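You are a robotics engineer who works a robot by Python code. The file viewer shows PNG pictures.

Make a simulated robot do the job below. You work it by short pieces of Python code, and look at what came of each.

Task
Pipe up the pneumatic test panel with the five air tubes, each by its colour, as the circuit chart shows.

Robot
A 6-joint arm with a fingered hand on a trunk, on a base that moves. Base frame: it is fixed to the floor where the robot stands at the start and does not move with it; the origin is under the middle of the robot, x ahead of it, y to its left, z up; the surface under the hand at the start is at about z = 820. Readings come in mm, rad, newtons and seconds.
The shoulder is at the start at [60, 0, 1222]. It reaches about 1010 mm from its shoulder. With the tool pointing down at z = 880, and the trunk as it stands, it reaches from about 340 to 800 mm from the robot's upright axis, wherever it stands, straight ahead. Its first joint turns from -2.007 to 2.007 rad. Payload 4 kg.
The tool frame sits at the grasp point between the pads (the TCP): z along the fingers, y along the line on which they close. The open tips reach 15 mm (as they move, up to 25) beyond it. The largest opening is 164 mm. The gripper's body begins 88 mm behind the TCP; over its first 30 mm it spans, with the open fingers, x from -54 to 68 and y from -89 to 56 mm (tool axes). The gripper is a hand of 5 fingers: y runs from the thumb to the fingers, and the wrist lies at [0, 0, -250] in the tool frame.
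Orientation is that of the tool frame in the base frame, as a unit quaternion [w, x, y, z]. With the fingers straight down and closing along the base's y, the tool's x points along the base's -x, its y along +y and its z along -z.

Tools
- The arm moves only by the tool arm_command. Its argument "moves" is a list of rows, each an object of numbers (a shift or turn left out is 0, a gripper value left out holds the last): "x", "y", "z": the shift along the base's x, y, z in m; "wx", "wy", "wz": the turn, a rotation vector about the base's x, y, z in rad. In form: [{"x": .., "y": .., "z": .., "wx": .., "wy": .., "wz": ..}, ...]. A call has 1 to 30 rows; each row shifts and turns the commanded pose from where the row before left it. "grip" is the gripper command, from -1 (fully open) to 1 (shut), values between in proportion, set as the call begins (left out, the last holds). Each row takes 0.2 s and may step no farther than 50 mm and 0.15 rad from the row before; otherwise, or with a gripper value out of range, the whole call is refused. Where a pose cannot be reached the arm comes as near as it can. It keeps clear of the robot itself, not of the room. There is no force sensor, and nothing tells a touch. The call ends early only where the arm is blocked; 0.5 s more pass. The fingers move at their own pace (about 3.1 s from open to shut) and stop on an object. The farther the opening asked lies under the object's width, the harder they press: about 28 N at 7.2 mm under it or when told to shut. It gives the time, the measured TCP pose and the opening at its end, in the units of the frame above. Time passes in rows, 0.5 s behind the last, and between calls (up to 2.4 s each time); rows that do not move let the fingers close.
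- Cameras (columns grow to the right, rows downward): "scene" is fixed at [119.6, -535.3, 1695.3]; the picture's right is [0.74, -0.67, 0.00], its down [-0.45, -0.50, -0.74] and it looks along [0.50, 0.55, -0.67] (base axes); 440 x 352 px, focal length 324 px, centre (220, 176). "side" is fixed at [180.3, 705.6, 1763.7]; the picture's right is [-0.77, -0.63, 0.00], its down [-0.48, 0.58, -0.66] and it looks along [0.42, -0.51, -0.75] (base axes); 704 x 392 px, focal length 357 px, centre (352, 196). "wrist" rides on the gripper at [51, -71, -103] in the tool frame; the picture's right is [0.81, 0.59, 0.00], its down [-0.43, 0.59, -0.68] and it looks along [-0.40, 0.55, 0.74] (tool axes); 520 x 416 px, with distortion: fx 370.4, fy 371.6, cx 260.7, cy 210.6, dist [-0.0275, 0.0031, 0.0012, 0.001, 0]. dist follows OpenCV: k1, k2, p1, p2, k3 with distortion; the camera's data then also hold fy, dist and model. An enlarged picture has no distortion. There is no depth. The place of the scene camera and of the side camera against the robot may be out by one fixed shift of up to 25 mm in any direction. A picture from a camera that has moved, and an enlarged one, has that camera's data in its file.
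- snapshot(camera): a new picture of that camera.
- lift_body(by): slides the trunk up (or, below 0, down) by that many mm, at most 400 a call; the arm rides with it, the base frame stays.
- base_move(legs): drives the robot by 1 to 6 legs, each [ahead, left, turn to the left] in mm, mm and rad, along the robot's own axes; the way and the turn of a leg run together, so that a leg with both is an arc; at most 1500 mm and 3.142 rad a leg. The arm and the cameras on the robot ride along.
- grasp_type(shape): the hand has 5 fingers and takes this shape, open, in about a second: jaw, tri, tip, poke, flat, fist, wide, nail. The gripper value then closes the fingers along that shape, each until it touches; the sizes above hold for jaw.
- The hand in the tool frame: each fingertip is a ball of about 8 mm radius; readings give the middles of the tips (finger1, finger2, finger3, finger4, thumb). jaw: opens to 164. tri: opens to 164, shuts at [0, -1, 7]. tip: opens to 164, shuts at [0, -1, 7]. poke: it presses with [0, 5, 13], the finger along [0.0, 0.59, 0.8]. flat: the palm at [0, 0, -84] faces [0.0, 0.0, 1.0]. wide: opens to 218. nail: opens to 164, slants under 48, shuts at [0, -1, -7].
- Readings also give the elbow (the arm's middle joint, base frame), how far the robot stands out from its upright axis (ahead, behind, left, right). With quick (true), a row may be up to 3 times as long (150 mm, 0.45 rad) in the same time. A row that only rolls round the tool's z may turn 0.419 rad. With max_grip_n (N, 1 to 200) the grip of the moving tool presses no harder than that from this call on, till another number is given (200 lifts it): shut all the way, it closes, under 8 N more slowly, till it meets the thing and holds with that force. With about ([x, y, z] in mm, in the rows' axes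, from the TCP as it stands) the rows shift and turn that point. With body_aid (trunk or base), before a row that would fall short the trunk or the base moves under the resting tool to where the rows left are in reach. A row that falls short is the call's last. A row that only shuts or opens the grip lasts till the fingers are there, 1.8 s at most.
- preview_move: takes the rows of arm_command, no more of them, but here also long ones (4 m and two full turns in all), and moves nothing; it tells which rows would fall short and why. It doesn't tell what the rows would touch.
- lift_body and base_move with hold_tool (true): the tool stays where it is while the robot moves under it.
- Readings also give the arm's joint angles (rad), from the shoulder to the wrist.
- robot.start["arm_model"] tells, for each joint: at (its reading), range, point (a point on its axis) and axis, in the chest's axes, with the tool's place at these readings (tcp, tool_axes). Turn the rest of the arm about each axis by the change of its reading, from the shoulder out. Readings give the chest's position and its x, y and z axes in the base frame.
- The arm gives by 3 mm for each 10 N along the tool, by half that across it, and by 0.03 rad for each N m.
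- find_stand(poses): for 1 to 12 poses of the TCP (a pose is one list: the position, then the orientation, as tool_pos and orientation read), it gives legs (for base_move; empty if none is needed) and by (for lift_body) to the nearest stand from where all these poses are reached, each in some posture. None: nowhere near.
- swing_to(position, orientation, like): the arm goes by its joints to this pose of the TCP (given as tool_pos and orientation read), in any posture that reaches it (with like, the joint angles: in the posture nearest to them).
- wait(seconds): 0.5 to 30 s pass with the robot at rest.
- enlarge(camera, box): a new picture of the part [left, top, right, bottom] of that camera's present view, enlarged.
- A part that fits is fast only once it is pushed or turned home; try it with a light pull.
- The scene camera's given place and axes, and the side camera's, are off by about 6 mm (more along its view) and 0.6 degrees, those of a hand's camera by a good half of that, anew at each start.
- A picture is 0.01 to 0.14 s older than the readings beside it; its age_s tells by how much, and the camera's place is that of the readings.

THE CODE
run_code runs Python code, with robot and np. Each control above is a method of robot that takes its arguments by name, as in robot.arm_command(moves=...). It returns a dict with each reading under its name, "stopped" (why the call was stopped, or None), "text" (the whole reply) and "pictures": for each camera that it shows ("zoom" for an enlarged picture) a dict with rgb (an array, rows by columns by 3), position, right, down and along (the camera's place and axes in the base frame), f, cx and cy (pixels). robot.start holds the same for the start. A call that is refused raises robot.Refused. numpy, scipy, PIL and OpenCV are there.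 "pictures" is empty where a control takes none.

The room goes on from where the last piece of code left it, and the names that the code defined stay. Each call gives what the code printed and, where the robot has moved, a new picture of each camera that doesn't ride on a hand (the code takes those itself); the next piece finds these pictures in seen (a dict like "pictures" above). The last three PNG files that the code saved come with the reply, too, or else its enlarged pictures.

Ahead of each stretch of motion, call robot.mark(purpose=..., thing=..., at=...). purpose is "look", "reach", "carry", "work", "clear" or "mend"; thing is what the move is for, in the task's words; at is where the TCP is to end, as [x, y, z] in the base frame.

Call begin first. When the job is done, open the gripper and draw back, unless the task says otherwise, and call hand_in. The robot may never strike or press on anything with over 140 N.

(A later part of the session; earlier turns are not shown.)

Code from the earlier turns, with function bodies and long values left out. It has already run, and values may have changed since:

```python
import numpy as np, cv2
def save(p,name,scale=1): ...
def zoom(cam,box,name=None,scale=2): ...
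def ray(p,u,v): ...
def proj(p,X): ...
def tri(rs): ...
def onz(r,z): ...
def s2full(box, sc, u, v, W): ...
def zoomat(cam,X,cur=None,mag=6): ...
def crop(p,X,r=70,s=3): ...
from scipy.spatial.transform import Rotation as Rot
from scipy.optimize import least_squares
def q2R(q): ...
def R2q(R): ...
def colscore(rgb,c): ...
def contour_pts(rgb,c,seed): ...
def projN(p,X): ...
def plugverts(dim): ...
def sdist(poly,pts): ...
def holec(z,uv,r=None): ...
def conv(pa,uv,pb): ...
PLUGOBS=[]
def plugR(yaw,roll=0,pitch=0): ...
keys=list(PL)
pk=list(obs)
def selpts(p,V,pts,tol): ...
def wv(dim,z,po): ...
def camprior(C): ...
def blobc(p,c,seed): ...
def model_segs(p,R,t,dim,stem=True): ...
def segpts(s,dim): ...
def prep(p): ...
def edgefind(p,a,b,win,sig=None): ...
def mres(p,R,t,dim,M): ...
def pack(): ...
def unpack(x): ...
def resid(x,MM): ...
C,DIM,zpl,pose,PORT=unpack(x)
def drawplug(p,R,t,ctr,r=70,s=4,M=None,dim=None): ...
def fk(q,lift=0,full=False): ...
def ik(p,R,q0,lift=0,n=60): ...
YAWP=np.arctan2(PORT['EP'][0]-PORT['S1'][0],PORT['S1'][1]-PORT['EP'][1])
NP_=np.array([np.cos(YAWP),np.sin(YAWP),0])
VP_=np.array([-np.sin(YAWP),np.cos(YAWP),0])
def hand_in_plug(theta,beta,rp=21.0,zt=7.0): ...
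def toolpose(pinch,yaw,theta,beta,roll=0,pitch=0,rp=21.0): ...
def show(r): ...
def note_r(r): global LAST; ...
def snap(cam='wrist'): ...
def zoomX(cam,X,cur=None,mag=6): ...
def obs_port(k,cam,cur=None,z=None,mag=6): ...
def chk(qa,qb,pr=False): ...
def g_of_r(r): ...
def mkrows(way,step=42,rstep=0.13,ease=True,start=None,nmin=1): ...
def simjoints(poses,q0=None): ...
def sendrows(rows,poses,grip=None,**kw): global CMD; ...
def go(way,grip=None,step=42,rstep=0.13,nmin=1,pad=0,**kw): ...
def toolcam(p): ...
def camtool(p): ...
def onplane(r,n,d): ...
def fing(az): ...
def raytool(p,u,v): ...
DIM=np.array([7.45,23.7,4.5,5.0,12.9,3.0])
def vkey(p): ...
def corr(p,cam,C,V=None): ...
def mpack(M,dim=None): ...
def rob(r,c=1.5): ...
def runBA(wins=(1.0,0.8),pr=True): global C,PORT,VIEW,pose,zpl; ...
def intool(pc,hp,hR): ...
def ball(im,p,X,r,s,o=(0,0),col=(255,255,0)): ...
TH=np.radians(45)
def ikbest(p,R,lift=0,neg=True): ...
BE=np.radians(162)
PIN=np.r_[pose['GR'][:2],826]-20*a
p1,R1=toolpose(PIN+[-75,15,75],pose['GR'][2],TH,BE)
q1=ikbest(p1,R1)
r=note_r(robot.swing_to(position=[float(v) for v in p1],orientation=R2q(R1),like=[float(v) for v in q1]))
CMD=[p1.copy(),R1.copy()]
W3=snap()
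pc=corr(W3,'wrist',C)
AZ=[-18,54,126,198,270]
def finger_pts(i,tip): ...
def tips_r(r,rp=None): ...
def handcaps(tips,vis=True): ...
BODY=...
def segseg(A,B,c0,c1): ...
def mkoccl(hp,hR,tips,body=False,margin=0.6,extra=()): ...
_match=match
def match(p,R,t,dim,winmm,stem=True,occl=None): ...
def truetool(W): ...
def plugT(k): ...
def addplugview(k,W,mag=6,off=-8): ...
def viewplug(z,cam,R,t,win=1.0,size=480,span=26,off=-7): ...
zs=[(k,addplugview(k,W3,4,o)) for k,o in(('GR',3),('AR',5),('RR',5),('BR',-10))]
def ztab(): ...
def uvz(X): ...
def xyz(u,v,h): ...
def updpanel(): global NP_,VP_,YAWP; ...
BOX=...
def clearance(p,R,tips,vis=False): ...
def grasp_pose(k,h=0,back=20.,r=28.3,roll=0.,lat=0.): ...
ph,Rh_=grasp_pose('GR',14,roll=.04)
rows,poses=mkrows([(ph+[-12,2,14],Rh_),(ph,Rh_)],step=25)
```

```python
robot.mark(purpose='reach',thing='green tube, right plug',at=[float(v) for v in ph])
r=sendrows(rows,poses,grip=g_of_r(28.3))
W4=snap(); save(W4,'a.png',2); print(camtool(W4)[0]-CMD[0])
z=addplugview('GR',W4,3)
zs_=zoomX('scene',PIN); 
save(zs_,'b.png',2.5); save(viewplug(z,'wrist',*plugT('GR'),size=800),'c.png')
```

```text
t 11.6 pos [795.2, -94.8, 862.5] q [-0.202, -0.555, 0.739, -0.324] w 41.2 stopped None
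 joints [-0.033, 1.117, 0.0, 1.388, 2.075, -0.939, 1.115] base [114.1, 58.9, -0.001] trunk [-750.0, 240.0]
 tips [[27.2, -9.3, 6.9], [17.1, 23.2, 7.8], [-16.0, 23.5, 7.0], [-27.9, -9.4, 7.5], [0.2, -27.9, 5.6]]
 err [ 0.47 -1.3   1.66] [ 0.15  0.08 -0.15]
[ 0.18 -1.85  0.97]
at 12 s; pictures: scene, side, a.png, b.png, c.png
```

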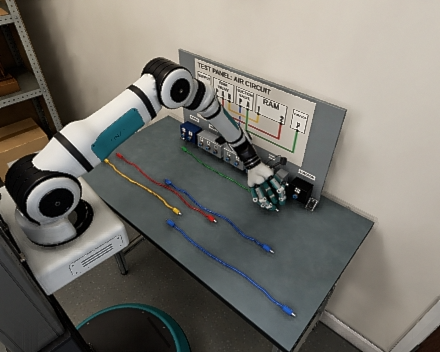

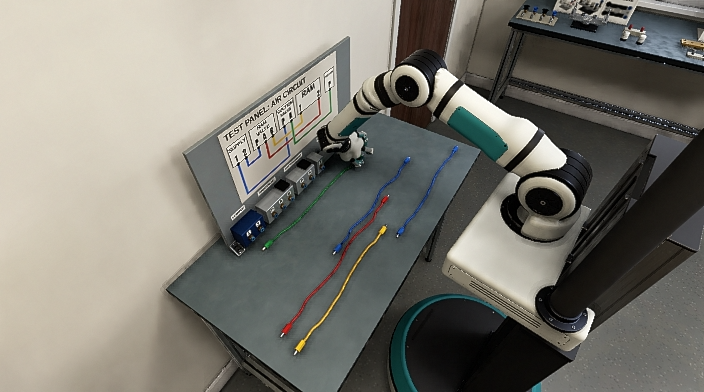

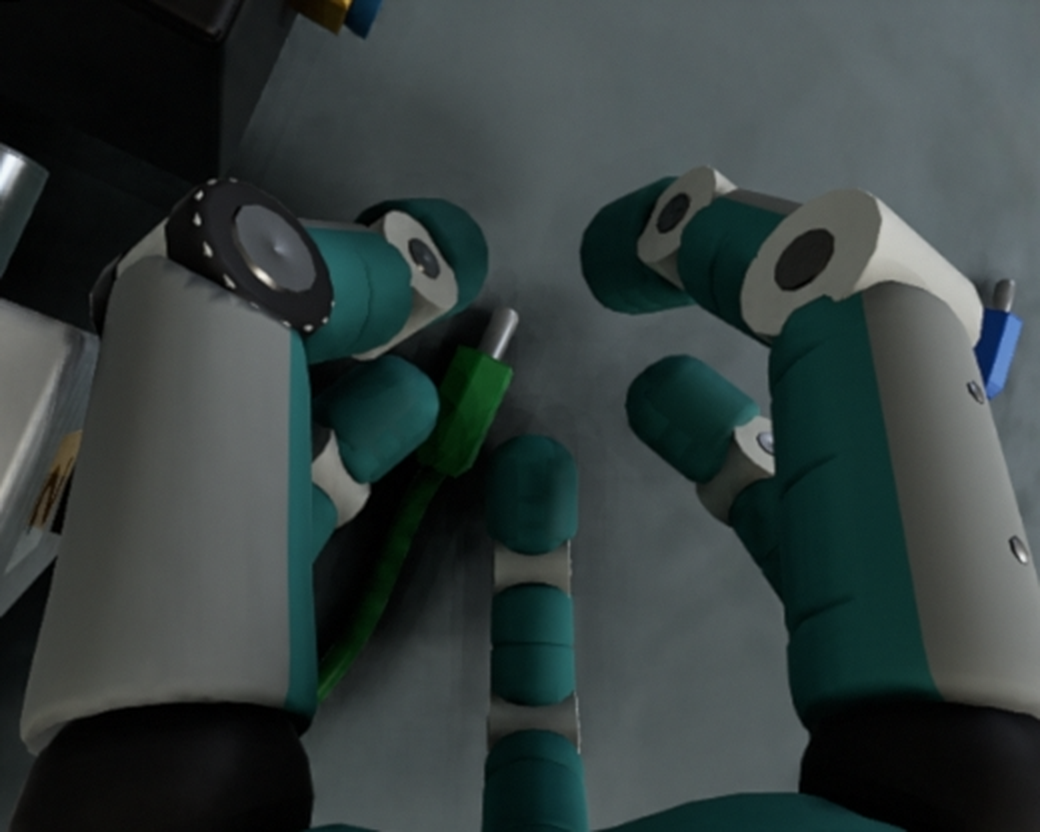

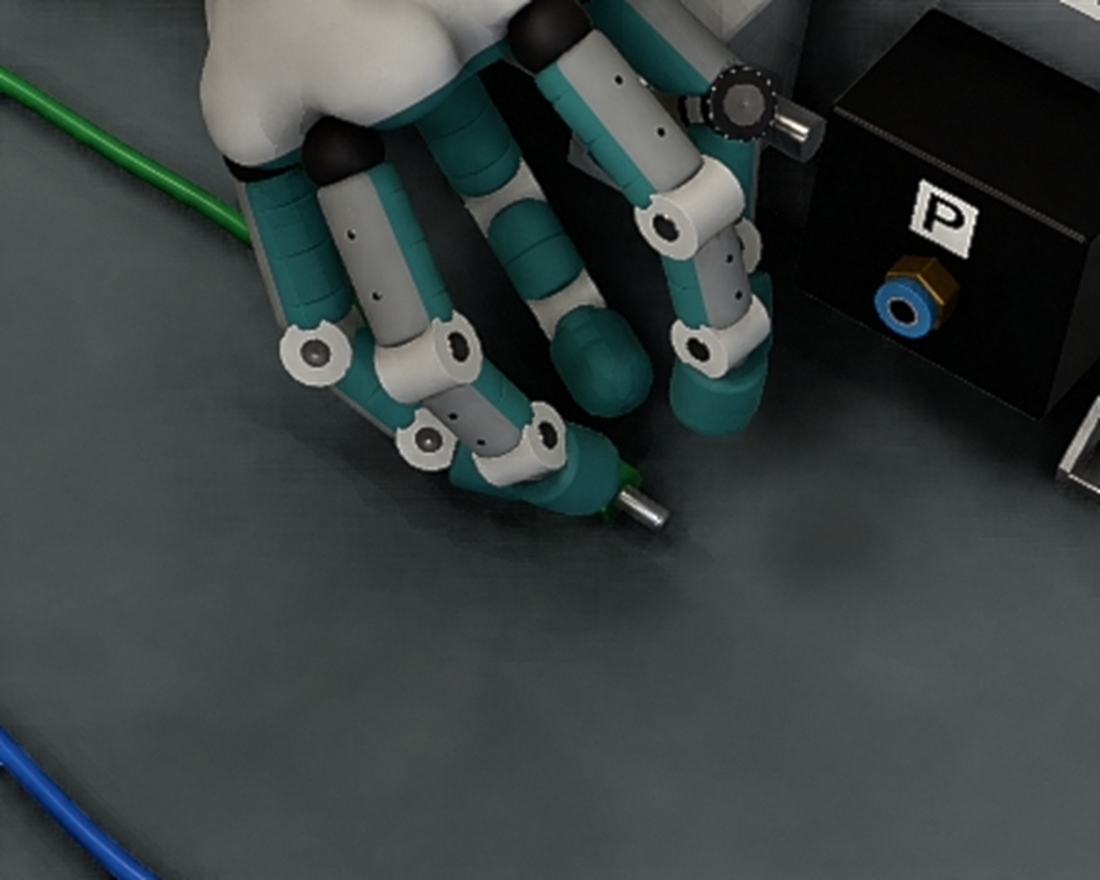

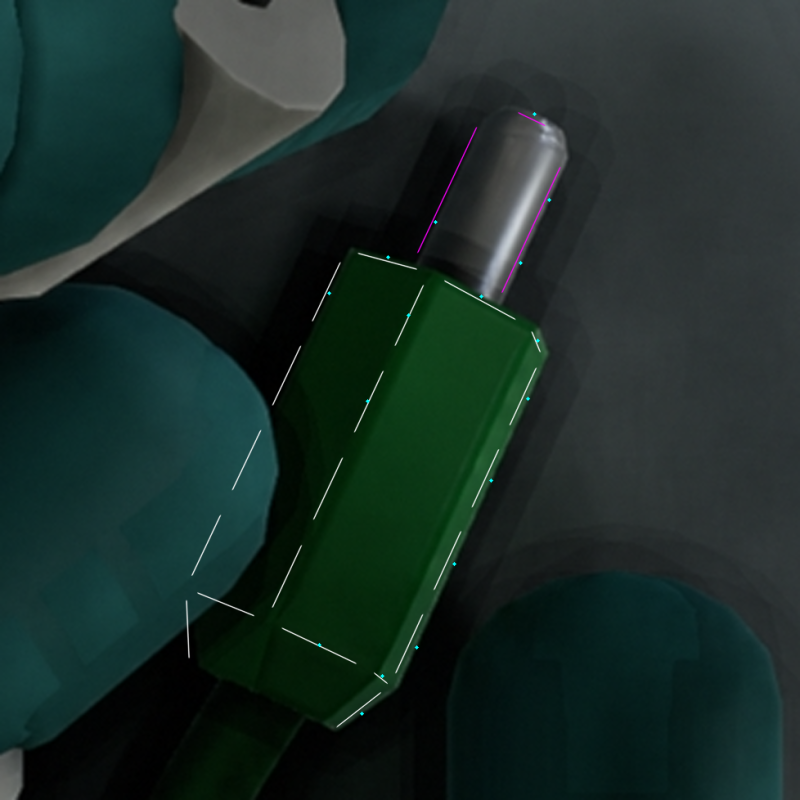

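```python
runBA((1.0,.8))
hp,hR=truetool(W4); print('tool',hp,'err',hp-CMD[0])
sc_=corr(zs_,'scene',C)
for nm,az,uvs in(('f3',126,[(315,353),(427,440)]),('f2',54,[(457,346),(548,437)]),('f1',-18,[(665,227),(698,348)]),('th',270,[(743,104)])):
    er,et=fing(az)
    for uv in uvs:
        r_=raytool(sc_,uv[0]/2.5,uv[1]/2.5); sg=np.sign(r_[0]@et)
        X=onplane(r_,et*sg,9); print(nm,round(X@er,1),round(X[2],1),'cos',round(abs(r_[1]@et),2),end=' | ')
    print()
print(finger_pts(0,tips_r(28.3)[0])@fing(-18)[0],finger_pts(0,tips_r(28.3)[0])[:,2])
R,t=plugT('GR'); print('tips in plug frame',(tips_r(28.3)[2:4]@hR.T+hp-t)@plugR(pose['GR'][2]))
```

```text
cost 138.5 {'scene': array([-0.8 ,  2.75, -4.28, -0.29,  0.46, -0.13]), 'side': array([-0.58, 10.93,  3.34,  0.16,  0.07,  0.15]), 'wrist': array([-3.13, -0.54, -3.83, -0.24, -0.01,  0.15])} zpl 824.86
  view [-0.29  0.05 -0.07] [-0.02 -0.02  0.03]
  view [ 0.03 -0.23  0.07] [-0.   -0.01 -0.  ]
  view [-0.06 -0.16 -0.07] [0.01 0.01 0.04]
  view [ 0.17  0.24 -0.85] [-0.02  0.02 -0.05]
  view [-0.17  0.05  0.54] [-0.01 -0.    0.01]
tool [794.83 -95.29 861.25] err [ 0.1  -1.79  0.41]
f3 58.4 -39.0 cos 0.91 | f3 45.3 -7.8 cos 0.91 | 
f2 59.0 -39.3 cos 0.58 | f2 46.9 -7.7 cos 0.57 | 
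f1 57.3 -38.9 cos 0.6 | f1 45.3 -7.9 cos 0.59 | 
th 59.2 -39.3 cos 0.9 | 
[46.   56.79 43.85 28.3 ] [-84.   -36.72  -6.36   7.  ]
tips in plug frame [[-19.24 -16.33  14.63]
 [-18.92  16.92  15.87]]
at 12 s; pictures: none, as the robot has not moved
```

```python
a=plugR(pose['GR'][2])[:,0]; l=plugR(pose['GR'][2])[:,1]
tgt=CMD[0]-2.1*a-0.3*l+[0,0,-14.9]
robot.mark(purpose='reach',thing='green tube, right plug',at=[float(v) for v in tgt])
r=go([(tgt,CMD[1])],step=6)
W5=snap(); print(camtool(W5)[0]-CMD[0])
def fitplug(views,R,t,wins=(2.5,1.5,1.0,.7),free=(1,1,1,1,1,1),prior=(3,3,3,.3,.15,.15),extra=None,pr=True):
    """views: corrected pictures. 6-dof fit of a plug, in its own frame about the body middle"""
    R0,t0=R.copy(),t.copy(); free=np.array(free,float); x=np.zeros(6); cb=np.array([-15.,0,0])
    def T(x):
        x=x*free; R=R0@Rot.from_rotvec(x[3:]).as_matrix(); return R,t0+R0@(x[:3]+cb)-R@cb
    for win in wins:
        MM=[mpack(match(p,*T(x),DIM,win)) for p in views]
        def res(x):
            R,t=T(x); r=[x/np.array(prior)]
            for p,(X,e,n) in zip(views,MM):
                if len(X):
                    sc=p['f']/np.linalg.norm(p['position']-t); r.append(rob(((projN(p,X@R.T+t)-e)*n).sum(1)/max(.7,.12*sc*max(1,win)))*p.get('wt',1))
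            if extra: r.append(extra(R,t))
            return np.concatenate(r)
        s=least_squares(res,x); x=s.x
    if pr: print('fit cost',round(s.cost,1),'n',[len(m[0]) for m in MM],'shift',(x*free)[:3],np.degrees((x*free)[3:]))
    return T(x)
def wristzoom(W,X,mag=4):
    z=zoomX('wrist',X,W,mag); z['occl']=mkoccl(*camtool(W),LAST['fingertips']); return corr(z,'wrist',C)
def panel_view(pc,R,t,size=480,span=26,off=-7,win=.8):
    sc=pc['f']/np.linalg.norm(t-pc['position']); r=int(span*sc); M=match(pc,R,t,DIM,win)
    return cv2.resize(drawplug(pc,R,t,t+off*R[:,0],r,max(1,int(np.ceil(size/2/r))),M=M),(size,size),interpolation=cv2.INTER_AREA)
R,t=plugT('GR'); zw=wristzoom(W5,t-8*R[:,0],3)
save(panel_view(zw,R,t,800),'a.png'); save(zoomX('scene',t),'b.png',2.5)
hp,hR=camtool(W5); print('tips in plug frame',(np.array(LAST['fingertips'])[2:4]@hR.T+hp-t)@plugR(pose['GR'][2]))
```

```text
t 12.8 pos [794.6, -91.1, 847.7] q [-0.201, -0.554, 0.74, -0.324] w 41.1 stopped None
 joints [-0.037, 1.148, 0.0, 1.368, 2.072, -0.932, 1.129] base [114.1, 58.9, -0.001] trunk [-750.0, 240.0]
 tips [[27.2, -9.3, 6.9], [17.1, 23.2, 7.8], [-13.5, 21.9, 5.9], [-26.2, -9.1, 6.5], [0.2, -27.9, 5.6]]
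 err [0.29 0.32 1.76] [ 0.22 -0.07 -0.26]
[-1.26 -0.56  2.6 ]
tips in plug frame [[-21.21 -18.     5.03]
 [-22.22  15.48   4.19]]
at 13 s; pictures: scene, side, a.png, b.png
```

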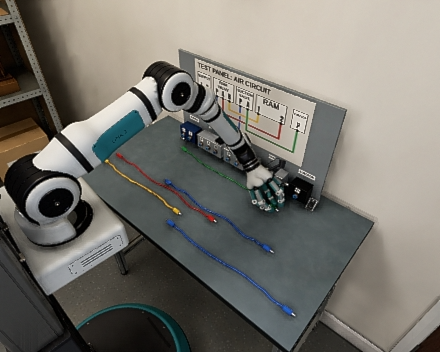

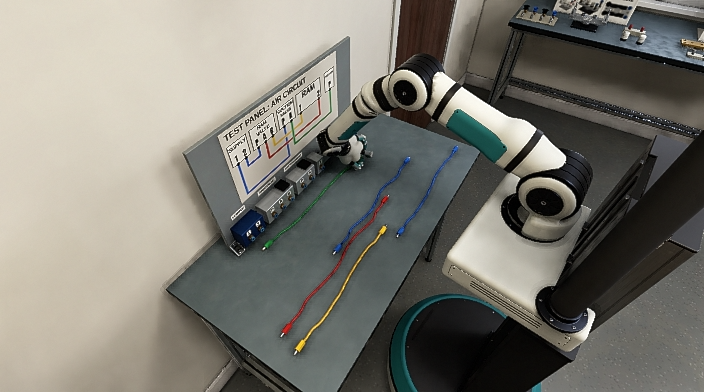

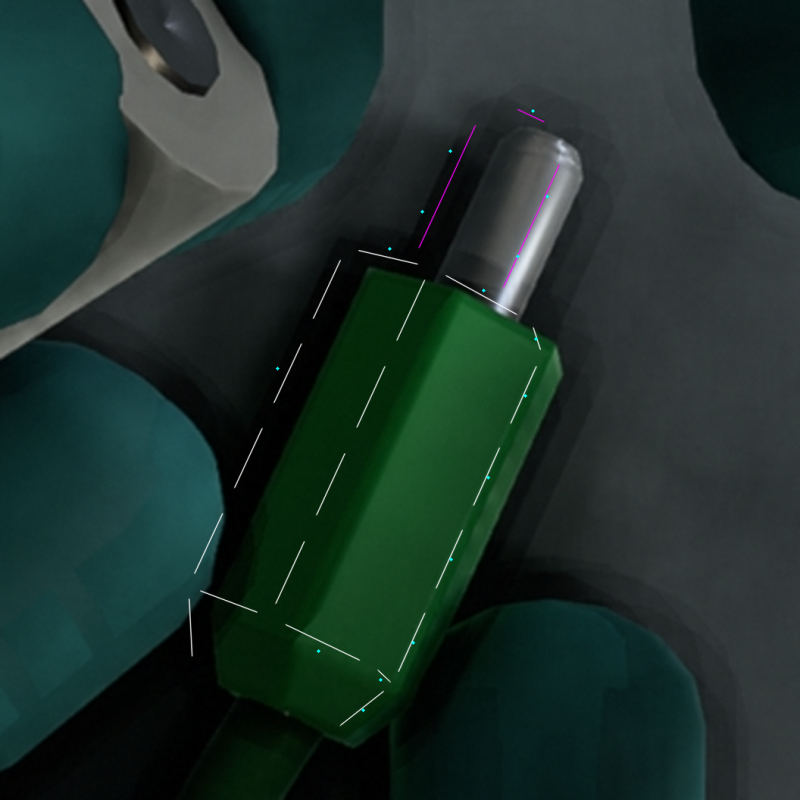

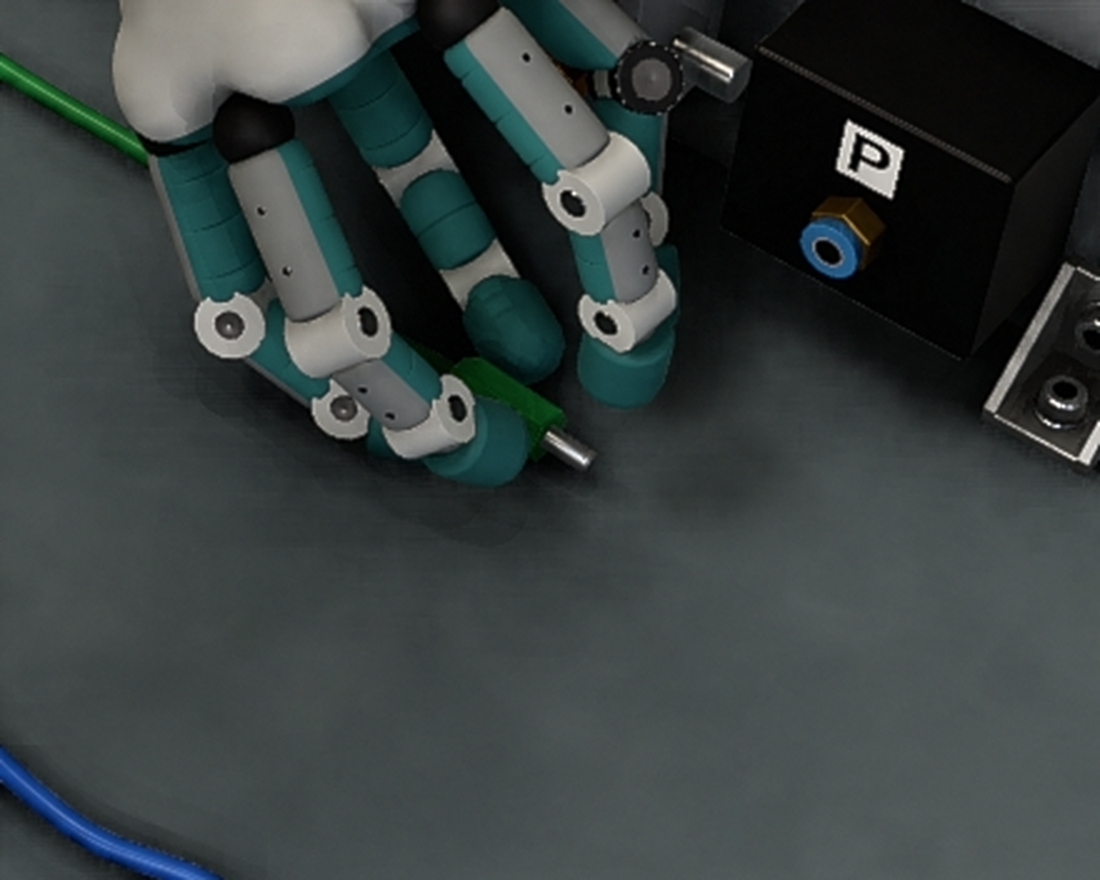

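```python
robot.mark(purpose='reach',thing='green tube, right plug',at=[float(v) for v in CMD[0]])
r=note_r(robot.arm_command(moves=[{'x':0.0},{'x':0.0}],grip=g_of_r(21.5)))
W6=snap(); print(camtool(W6)[0]-CMD[0])
R,t=plugT('GR'); zw=wristzoom(W6,t-8*R[:,0],3)
save(W6,'a.png',2); save(panel_view(zw,R,t,800),'c.png'); save(zoomX('scene',t),'b.png',2.5)
for i,tp in enumerate(np.array(LAST['fingertips'])): er,et=fing(AZ[i]); print(i,round(tp@er,1),round(tp@et,1),tp[2])
```

```text
t 14.1 pos [795.2, -91.3, 847.0] q [-0.202, -0.555, 0.738, -0.325] w 25.0 stopped None
 joints [-0.037, 1.152, 0.0, 1.367, 2.068, -0.934, 1.131] base [114.2, 58.9, -0.001] trunk [-750.0, 240.0]
 tips [[16.5, -5.8, 5.8], [10.1, 14.5, 6.2], [-8.3, 16.6, 6.5], [-19.8, -7.7, 7.0], [-0.5, -19.5, 6.3]]
[-0.27  0.31  0.48]
0 17.5 -0.4 5.8
1 17.7 0.4 6.2
2 18.3 -3.0 6.5
3 21.2 1.2 7.0
4 19.5 -0.5 6.3
at 14 s; pictures: scene, side, a.png, c.png, b.png
```

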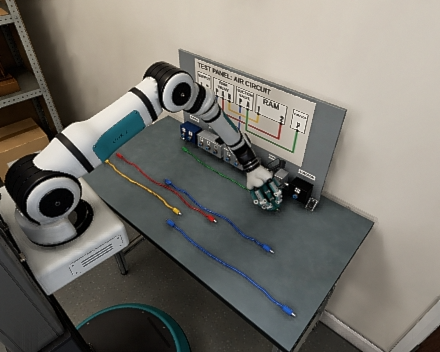

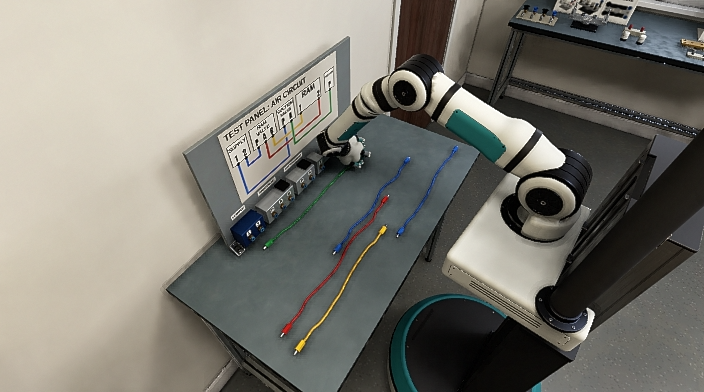

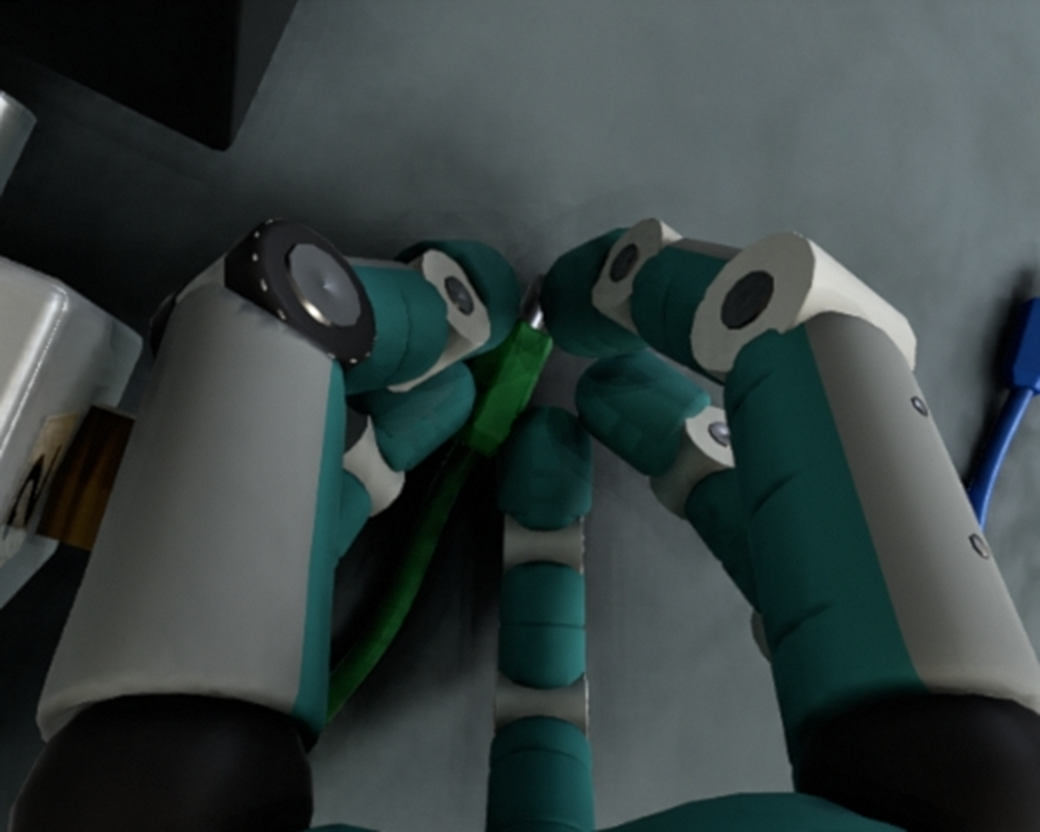

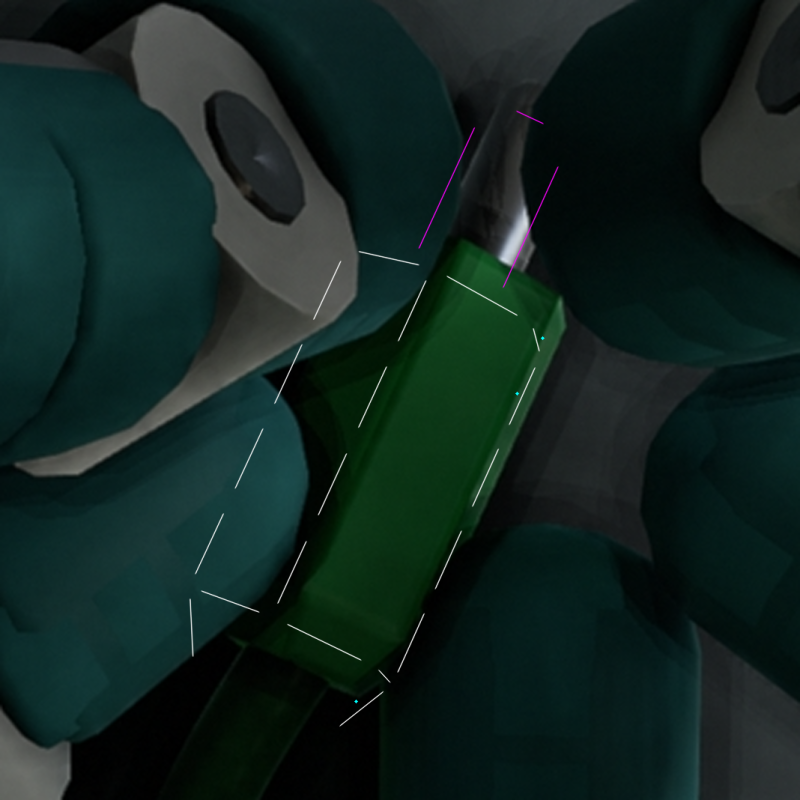

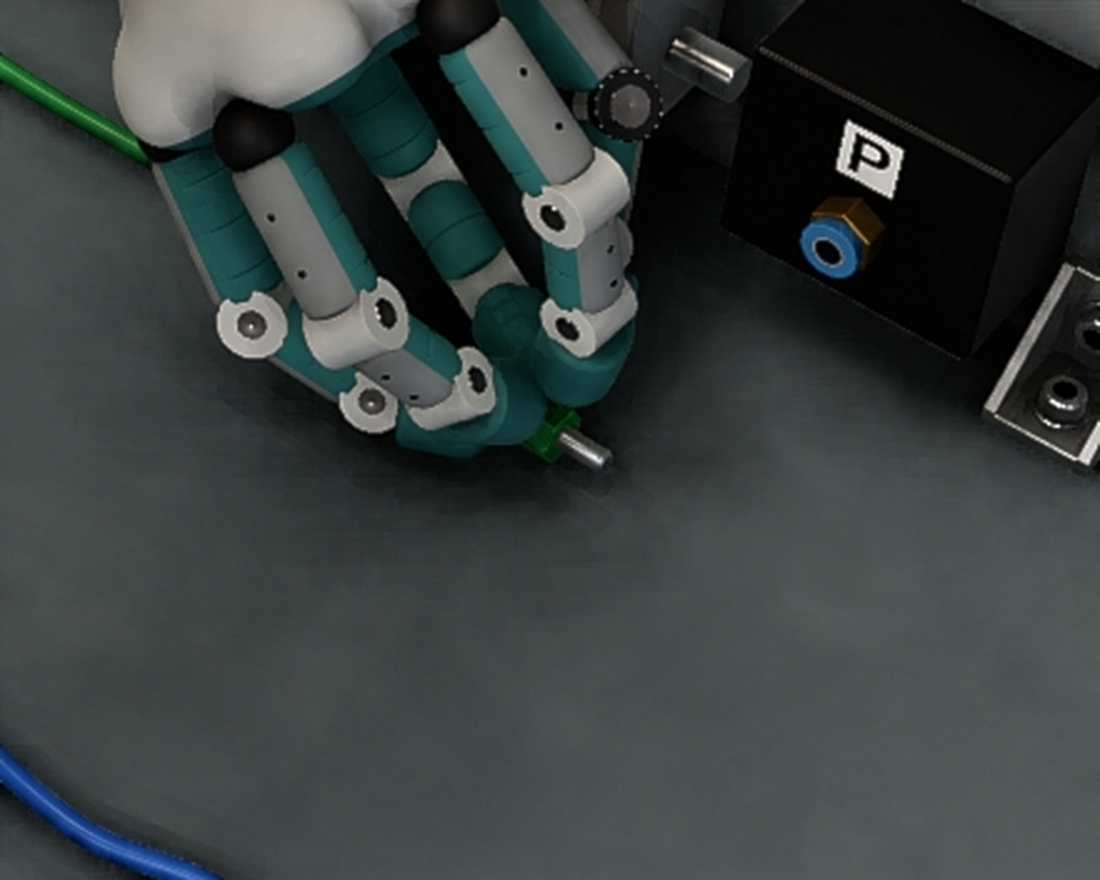

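```python
def fixzoom(cam,X,W):
    z=zoomX(cam,X); z['occl']=mkoccl(*camtool(W),LAST['fingertips'],body=True); return corr(z,cam,C)
R,t=plugT('GR'); zs_=fixzoom('scene',t,W6)
R,t=fitplug([zw,zs_],R,t+2.5*R[:,0]+[0,0,1],wins=(2,1.5,1,.7,.7))
save(np.hstack([panel_view(zw,R,t,700),panel_view(zs_,R,t,700)]),'a.png')
hp,hR=camtool(W6)
print(t,zpl,np.degrees(Rot.from_matrix(R).as_euler('ZYX')))
print('tips in plug frame',(np.array(LAST['fingertips'])@hR.T+hp-t)@R)
```

```text
fit cost 2.2 n [2, 12] shift [ 1.53 -0.37  0.83] [ 4.59 -3.2   1.19]
[ 796.05 -107.12  827.55] 824.8598048452619 [-85.63  -3.23   3.31]
tips in plug frame [[  1.86   0.43  27.12]
 [ -7.59 -16.8   18.93]
 [-20.78 -12.97   6.51]
 [-22.21  13.69   3.3 ]
 [ -6.14  18.78  18.41]]
at 14 s; pictures: a.png
```

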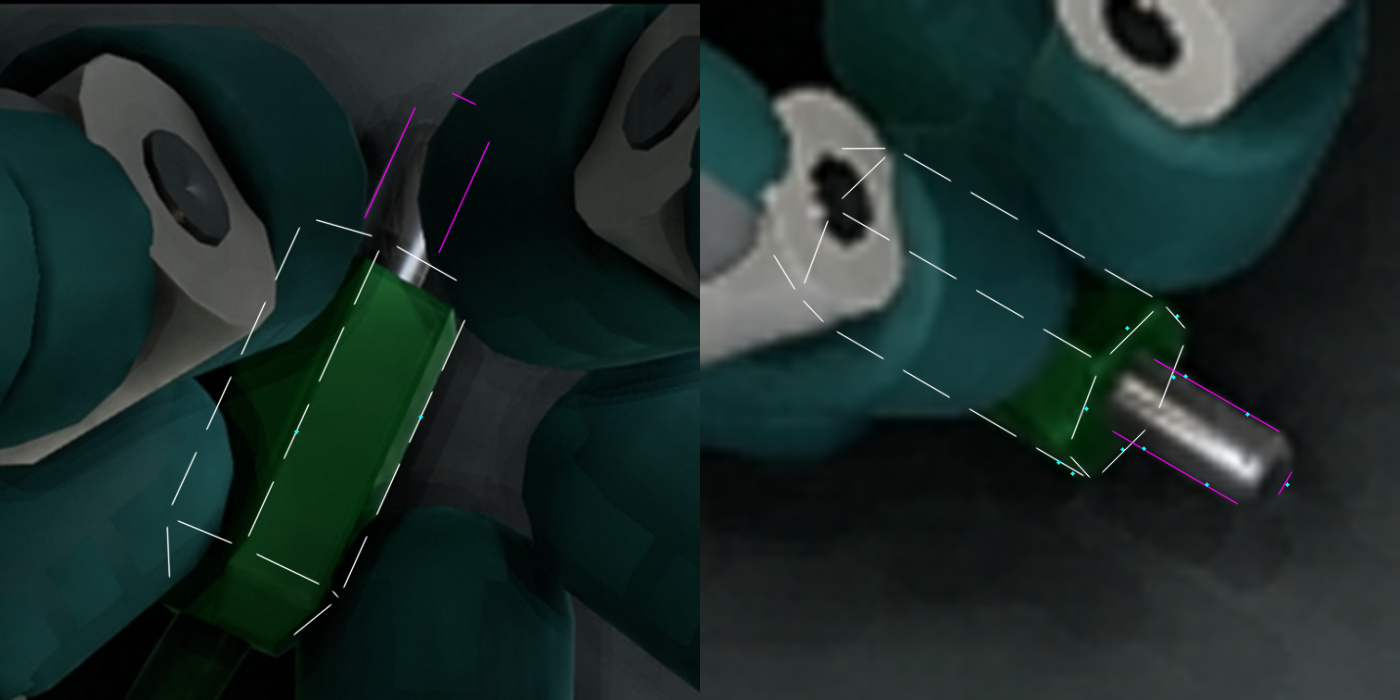

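```python
HELD=dict(R=hR.T@R,t=hR.T@(t-hp))
def handpose_for(front,yaw,pitch=0,roll=0):
    """tool pose that puts the held plug's front face at 'front' with this heading; roll: of the hand about the plug"""
    a=HELD['R'][:,0]; Rh,_=hand_in_plug(TH,BE); up=Rh[2]-(Rh[2]@a)*a; up/=np.linalg.norm(up)
    F=np.array([a,np.cross(up,a),up]).T
    R=plugR(yaw,roll,pitch)@F.T; return np.array(front)-R@HELD['t'],R
pA=CMD[0]+[-8,0,25]; pB=CMD[0]+[-70,25,110]; RB=Rot.from_rotvec([0,0,.2]).as_matrix()@CMD[1]
rows,poses=mkrows([(pA,CMD[1]),(pB,RB)],step=22)
print([clearance(p,R_,LAST['fingertips'])[0] for p,R_ in poses])
robot.mark(purpose='carry',thing='green tube to Ejector P',at=[float(v) for v in pB])
r=sendrows(rows,poses)
W7=snap(); hp,hR=camtool(W7); R,t=hR@HELD['R'],hR@HELD['t']+hp
zw=wristzoom(W7,t-8*R[:,0],3); zs_=fixzoom('scene',t,W7); zd_=fixzoom('side',t,W7)
save(np.hstack([panel_view(z,R,t,500,span=s) for z,s in((zw,26),(zs_,45),(zd_,45))]),'a.png'); save(zoom('scene',[150,100,330,244]),'b.png',2.5)
```

```text
[10.1, 17.1, 31.2, 46.8, 63.5, 80.6, 99.0, 108.4]
t 16.1 pos [723.1, -65.7, 956.9] q [-0.167, -0.627, 0.679, -0.343] w 27.4 stopped None
 joints [-0.082, 0.717, 0.0, 1.887, 1.902, -0.817, 1.187] base [114.1, 58.9, -0.001] trunk [-750.0, 240.0]
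 tips [[19.3, -6.9, 7.0], [11.2, 16.7, 6.8], [-12.9, 17.9, 6.3], [-21.1, -6.7, 5.6], [0.0, -21.4, 7.0]]
 err [-1.21  0.72  0.96] [ 0.19 -0.    0.07]
at 16 s; pictures: scene, side, a.png, b.png
```

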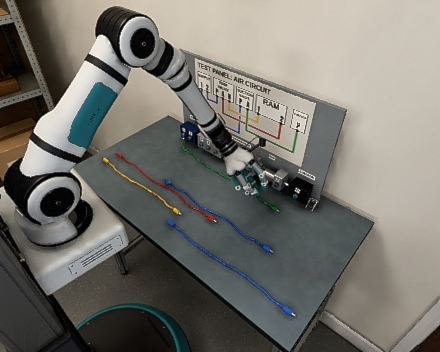

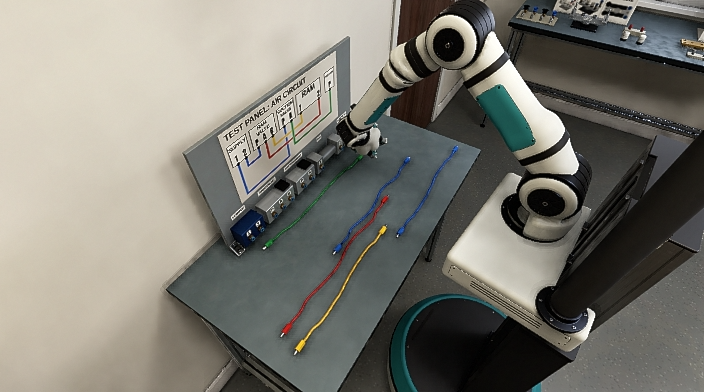

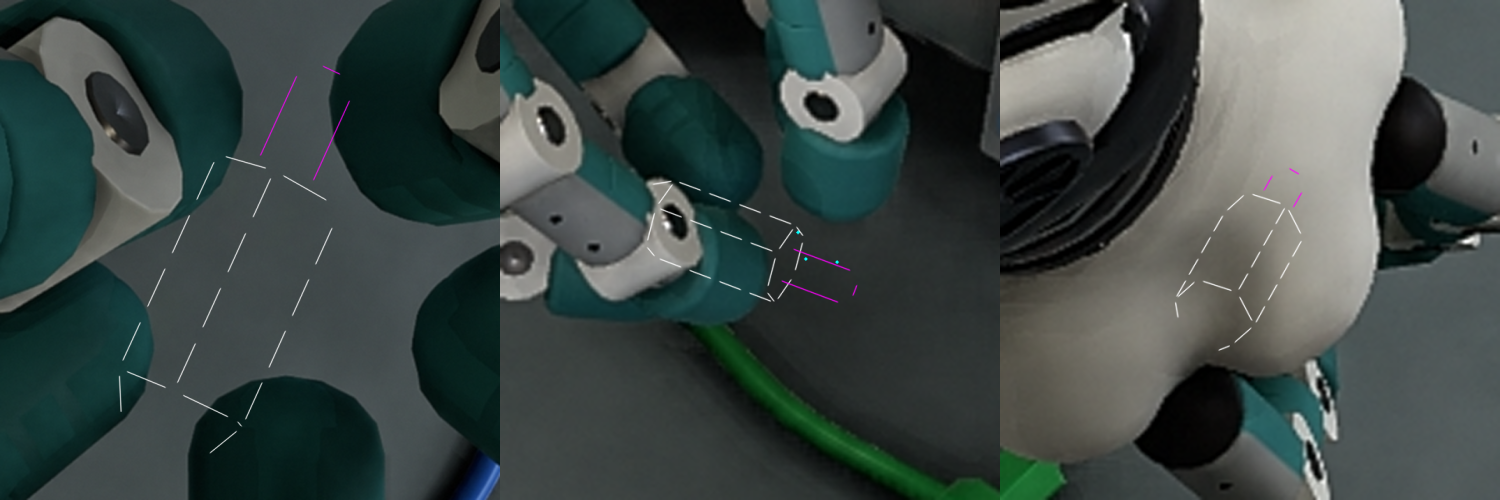

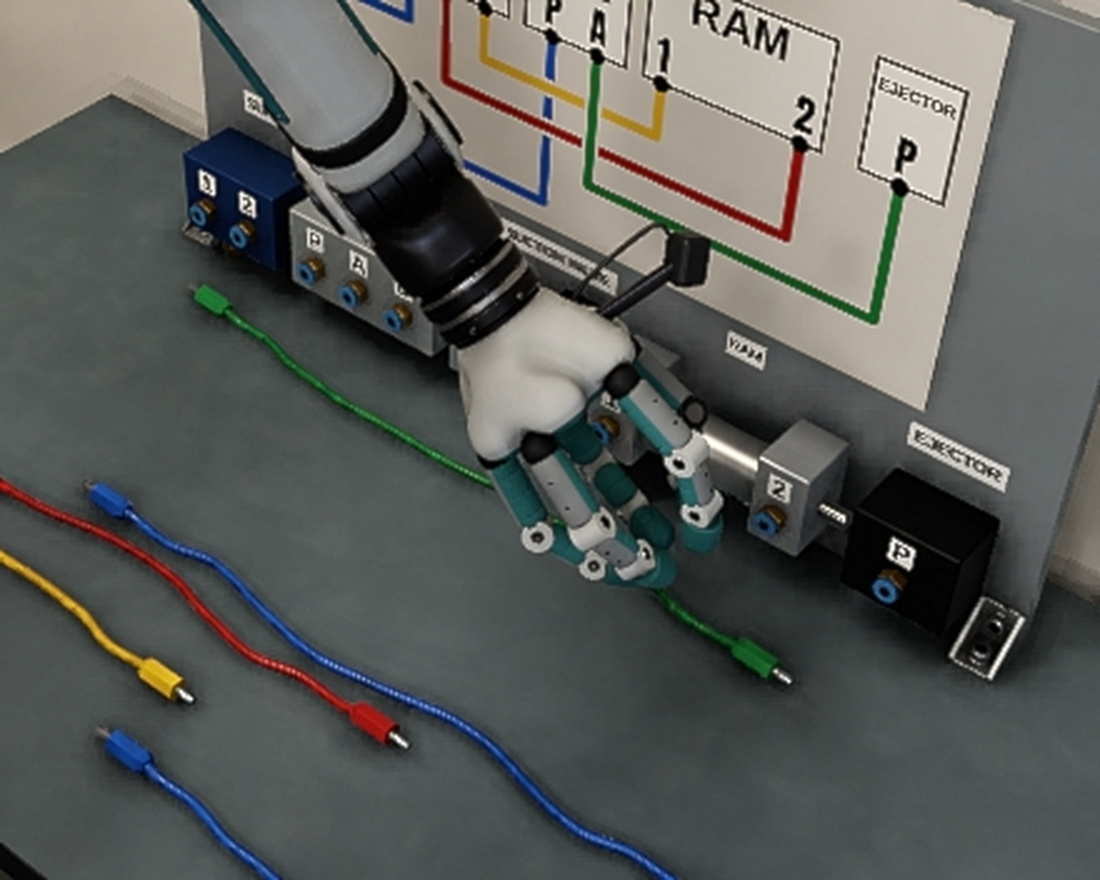

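```python
old=pose['GR'].copy()
R,t=plugT('GR'); zs_=fixzoom('scene',t,W7); zd_=fixzoom('side',t,W7)
def flat(R,t): return np.array([(t[2]-zpl)/.3,R[2,0]/.01])
R2_,t2=fitplug([zs_],R,t+[0,-3,0],wins=(4,3,2,1.5,1,.7),prior=(8,8,1,.3,.1,.3),extra=flat)
print(t2,old,np.degrees(Rot.from_matrix(R2_).as_euler('ZYX')))
save(np.hstack([panel_view(z,R2_,t2,700,span=40) for z in(zs_,zd_)]),'a.png'); save(W7,'b.png',2)
```

```text
fit cost 6.0 n [28] shift [0.41 0.42 0.05] [ 2.36  0.14 -0.28]
[ 796.25 -106.51  824.86] [ 795.88 -103.12   -1.51   -0.02] [-87.04   0.14   1.12]
at 16 s; pictures: a.png, b.png
```

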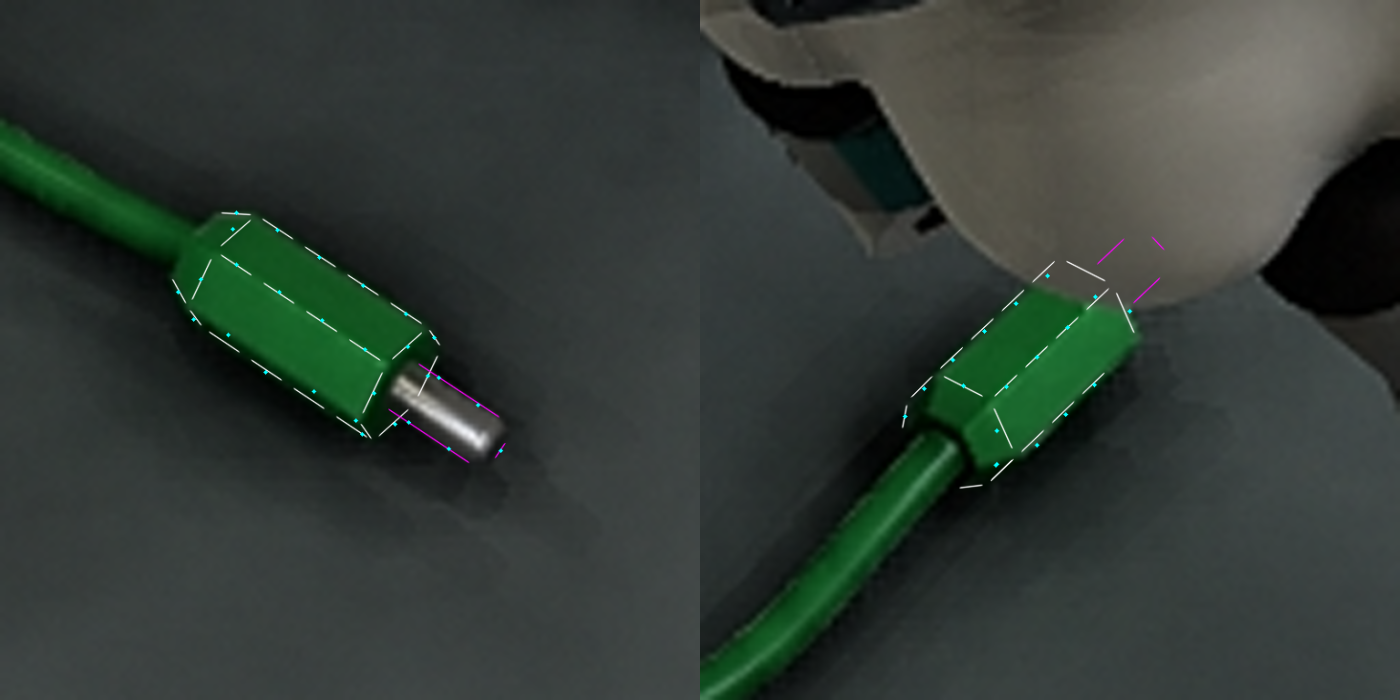

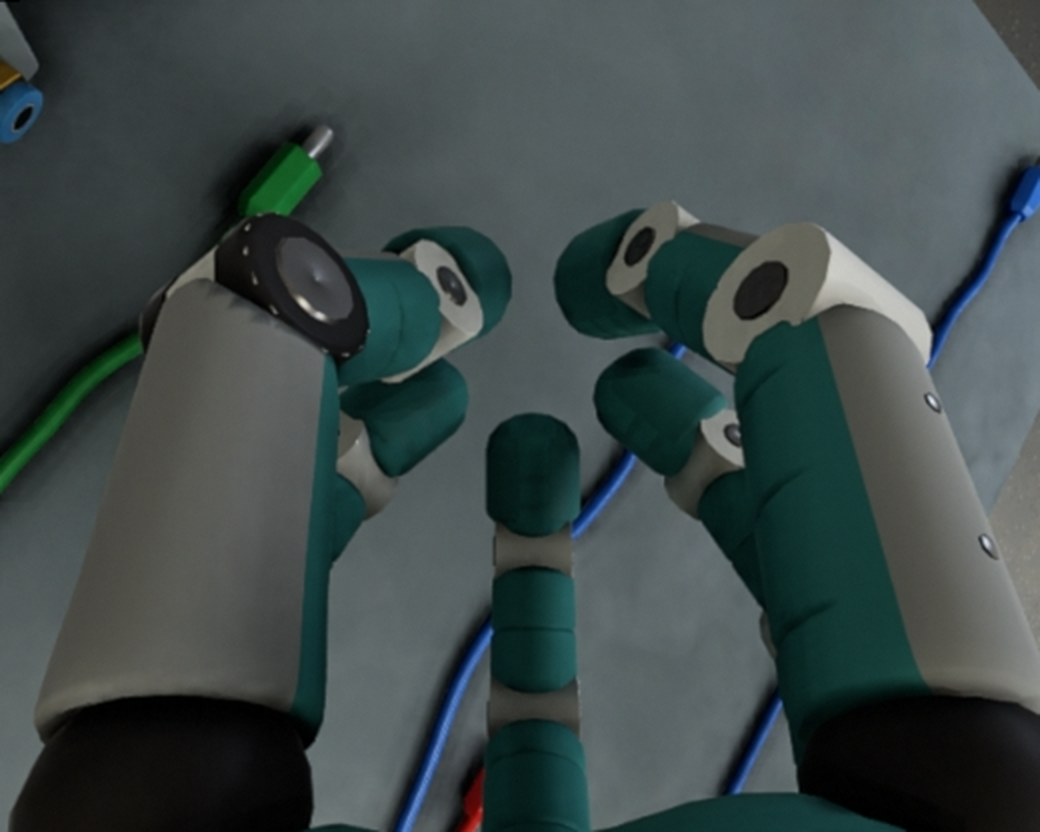

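```python
def retire(k):
    n=k+'_%d'%len(pose); pose[n]=pose[k].copy()
    for o in PLUGOBS:
        if o[0]==k: o[0]=n
def setplug(k,R,t):
    e=Rot.from_matrix(R).as_euler('ZYX'); pose[k]=np.r_[t[:2],e[0],e[2]]
retire('GR'); setplug('GR',R2_,t2)
TH=np.radians(36)
def grasp_pose(k,h=0,back=20.5,r=29.,roll=0.,lat=0.,dyaw=0.):
    R,t=plugT(k); a=plugR(pose[k][2])[:,0]; l=plugR(pose[k][2])[:,1]
    pin=t-(back+(r-26.2)*.809*np.cos(TH))*a+lat*l; pin[2]=ztab()+8+h
    return toolpose(pin,pose[k][2]+dyaw,TH,BE,roll=roll,rp=.809*r)
for h in(-3,12):
  for roll,dy in((0,0),(.03,0),(.03,.05),(0.02,.1)): print(h,roll,dy,clearance(*grasp_pose('GR',h,roll=roll,dyaw=dy),tips_r(29)))
for k in keys: print(k,ikbest(*grasp_pose(k)))
for k in('S1','VA','UA','EP'):
    p,R=toolpose(PORT[k]-20.5*NP_,YAWP,TH,BE,rp=12.3); print(k,ikbest(p,R),ikbest(p,R,120),clearance(p,R,tips_r(14.5)))
```

```text
-3 0 0 (5.1, 12, -3.0)
-3 0.03 0 (6.7, 12, -3.5)
-3 0.03 0.05 (6.5, 12, -3.5)
-3 0.02 0.1 (5.0, 12, -3.3)
12 0 0 (5.4, 12, 12.0)
12 0.03 0 (6.7, 12, 11.5)
12 0.03 0.05 (6.8, 12, 11.5)
12 0.02 0.1 (5.0, 12, 11.7)
YL [-0.83  0.89  0.    1.9  -1.39 -0.47  2.5 ]
YR [-0.55  0.81  0.    2.14  2.22 -0.73  1.62]
RL [-0.73  0.94  0.    1.78 -1.62 -0.5   2.66]
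RR [-0.24  0.83  0.    2.07  1.99 -0.69  1.51]
AL [-0.16  0.85  0.    2.   -1.9  -0.67  2.35]
AR [ 0.24  0.89  0.    1.91  1.72 -0.59  1.28]
BL [ 0.31  0.77  0.    2.3  -2.08 -0.66  1.99]
BR [ 0.69  0.86  0.    1.98  1.17 -0.45  1.41]
GL [-0.31  1.16  0.    1.26 -2.2  -0.78  3.01]
GR [ 0.02  1.12  0.    1.35  2.25 -0.85  0.91]
S1 [-0.65  0.94  0.    1.59  1.73 -0.31  0.6 ] [-0.65  1.22  0.    1.42  1.37 -0.31  0.97] (-1.0, 1, 47.2)
VA [-0.41  0.84  0.    1.81  0.95 -0.21  1.18] [-0.41  1.14  0.    1.65  0.59 -0.31  1.55] (-1.0, 1, 47.2)
UA [-0.11  0.81  0.    1.89 -0.03 -0.19  1.91] [-0.11  1.12  0.    1.72 -0.02 -0.33  1.9 ] (-1.1, 1, 47.2)
EP [ 0.39  0.93  0.    1.63 -1.64 -0.29  3.11] [ 0.39  1.21  0.    1.46 -1.27 -0.3   2.72] (-1.1, 1, 47.2)
at 16 s; pictures: none, as the robot has not moved
```

```python
ph,Rh_=grasp_pose('GR',12,roll=.015)
robot.mark(purpose='mend',thing='green tube, right plug',at=[float(v) for v in ph])
rows,poses=mkrows([(ph+[-12,2,18],Rh_),(ph,Rh_)],step=26)
print([clearance(p,R,tips_r(29))[0] for p,R in poses])
r=sendrows(rows,poses,grip=g_of_r(29))
def relfit(k,W,mag=3,R=None,t=None,flatc=True,show_=True):
    """plug as seen from the hand: fit in the wrist view alone; returns it in that view's frame"""
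    if R is None: R,t=plugT(k)
    zw=wristzoom(W,t-8*R[:,0],mag); z0=t[2]
    ex=(lambda R,t:np.array([(t[2]-z0)/.8,R[2,0]/.005])) if flatc else None
    R,t=fitplug([zw],R,t,wins=(2.5,1.5,1,.7,.6),extra=ex,prior=(3,3,3,.15,.1,.1))
    if show_: save(panel_view(zw,R,t,700),'a.png')
    return R,t
_mk=mkoccl
def mkoccl(hp,hR,tips,body=False,margin=None,extra=()): return _mk(hp,hR,tips,body,(0.6 if body else -0.8) if margin is None else margin,extra)
W8=snap(); R,t=relfit('GR',W8); hp,hR=camtool(W8); print(hp-CMD[0])
F=plugR(np.arctan2(R[1,0],R[0,0])); print('tips in plug frame',(tips_r(29)[2:4]@hR.T+hp-t)@F)
```

```text
[93.3, 71.5, 51.4, 29.8, 12.3, 6.0]
t 17.7 pos [796.9, -100.4, 858.4] q [-0.169, -0.578, 0.755, -0.259] w 41.6 stopped None
 joints [0.024, 1.077, 0.0, 1.393, 2.236, -0.838, 0.925] base [114.1, 58.9, -0.001] trunk [-750.0, 240.0]
 tips [[26.6, -9.1, 7.3], [16.9, 22.7, 6.9], [-16.8, 22.8, 6.1], [-28.0, -8.5, 5.7], [0.4, -29.1, 6.9]]
 err [ 1.33 -1.33  0.54] [-0.03  0.01  0.19]
fit cost 6.3 n [19] shift [-1.32 -0.32  0.09] [8.05 0.03 0.2 ]
[-0.27 -0.54  1.25]
tips in plug frame [[-20.56 -17.05  14.51]
 [-20.43  17.04  14.94]]
at 18 s; pictures: scene, side, a.png
```

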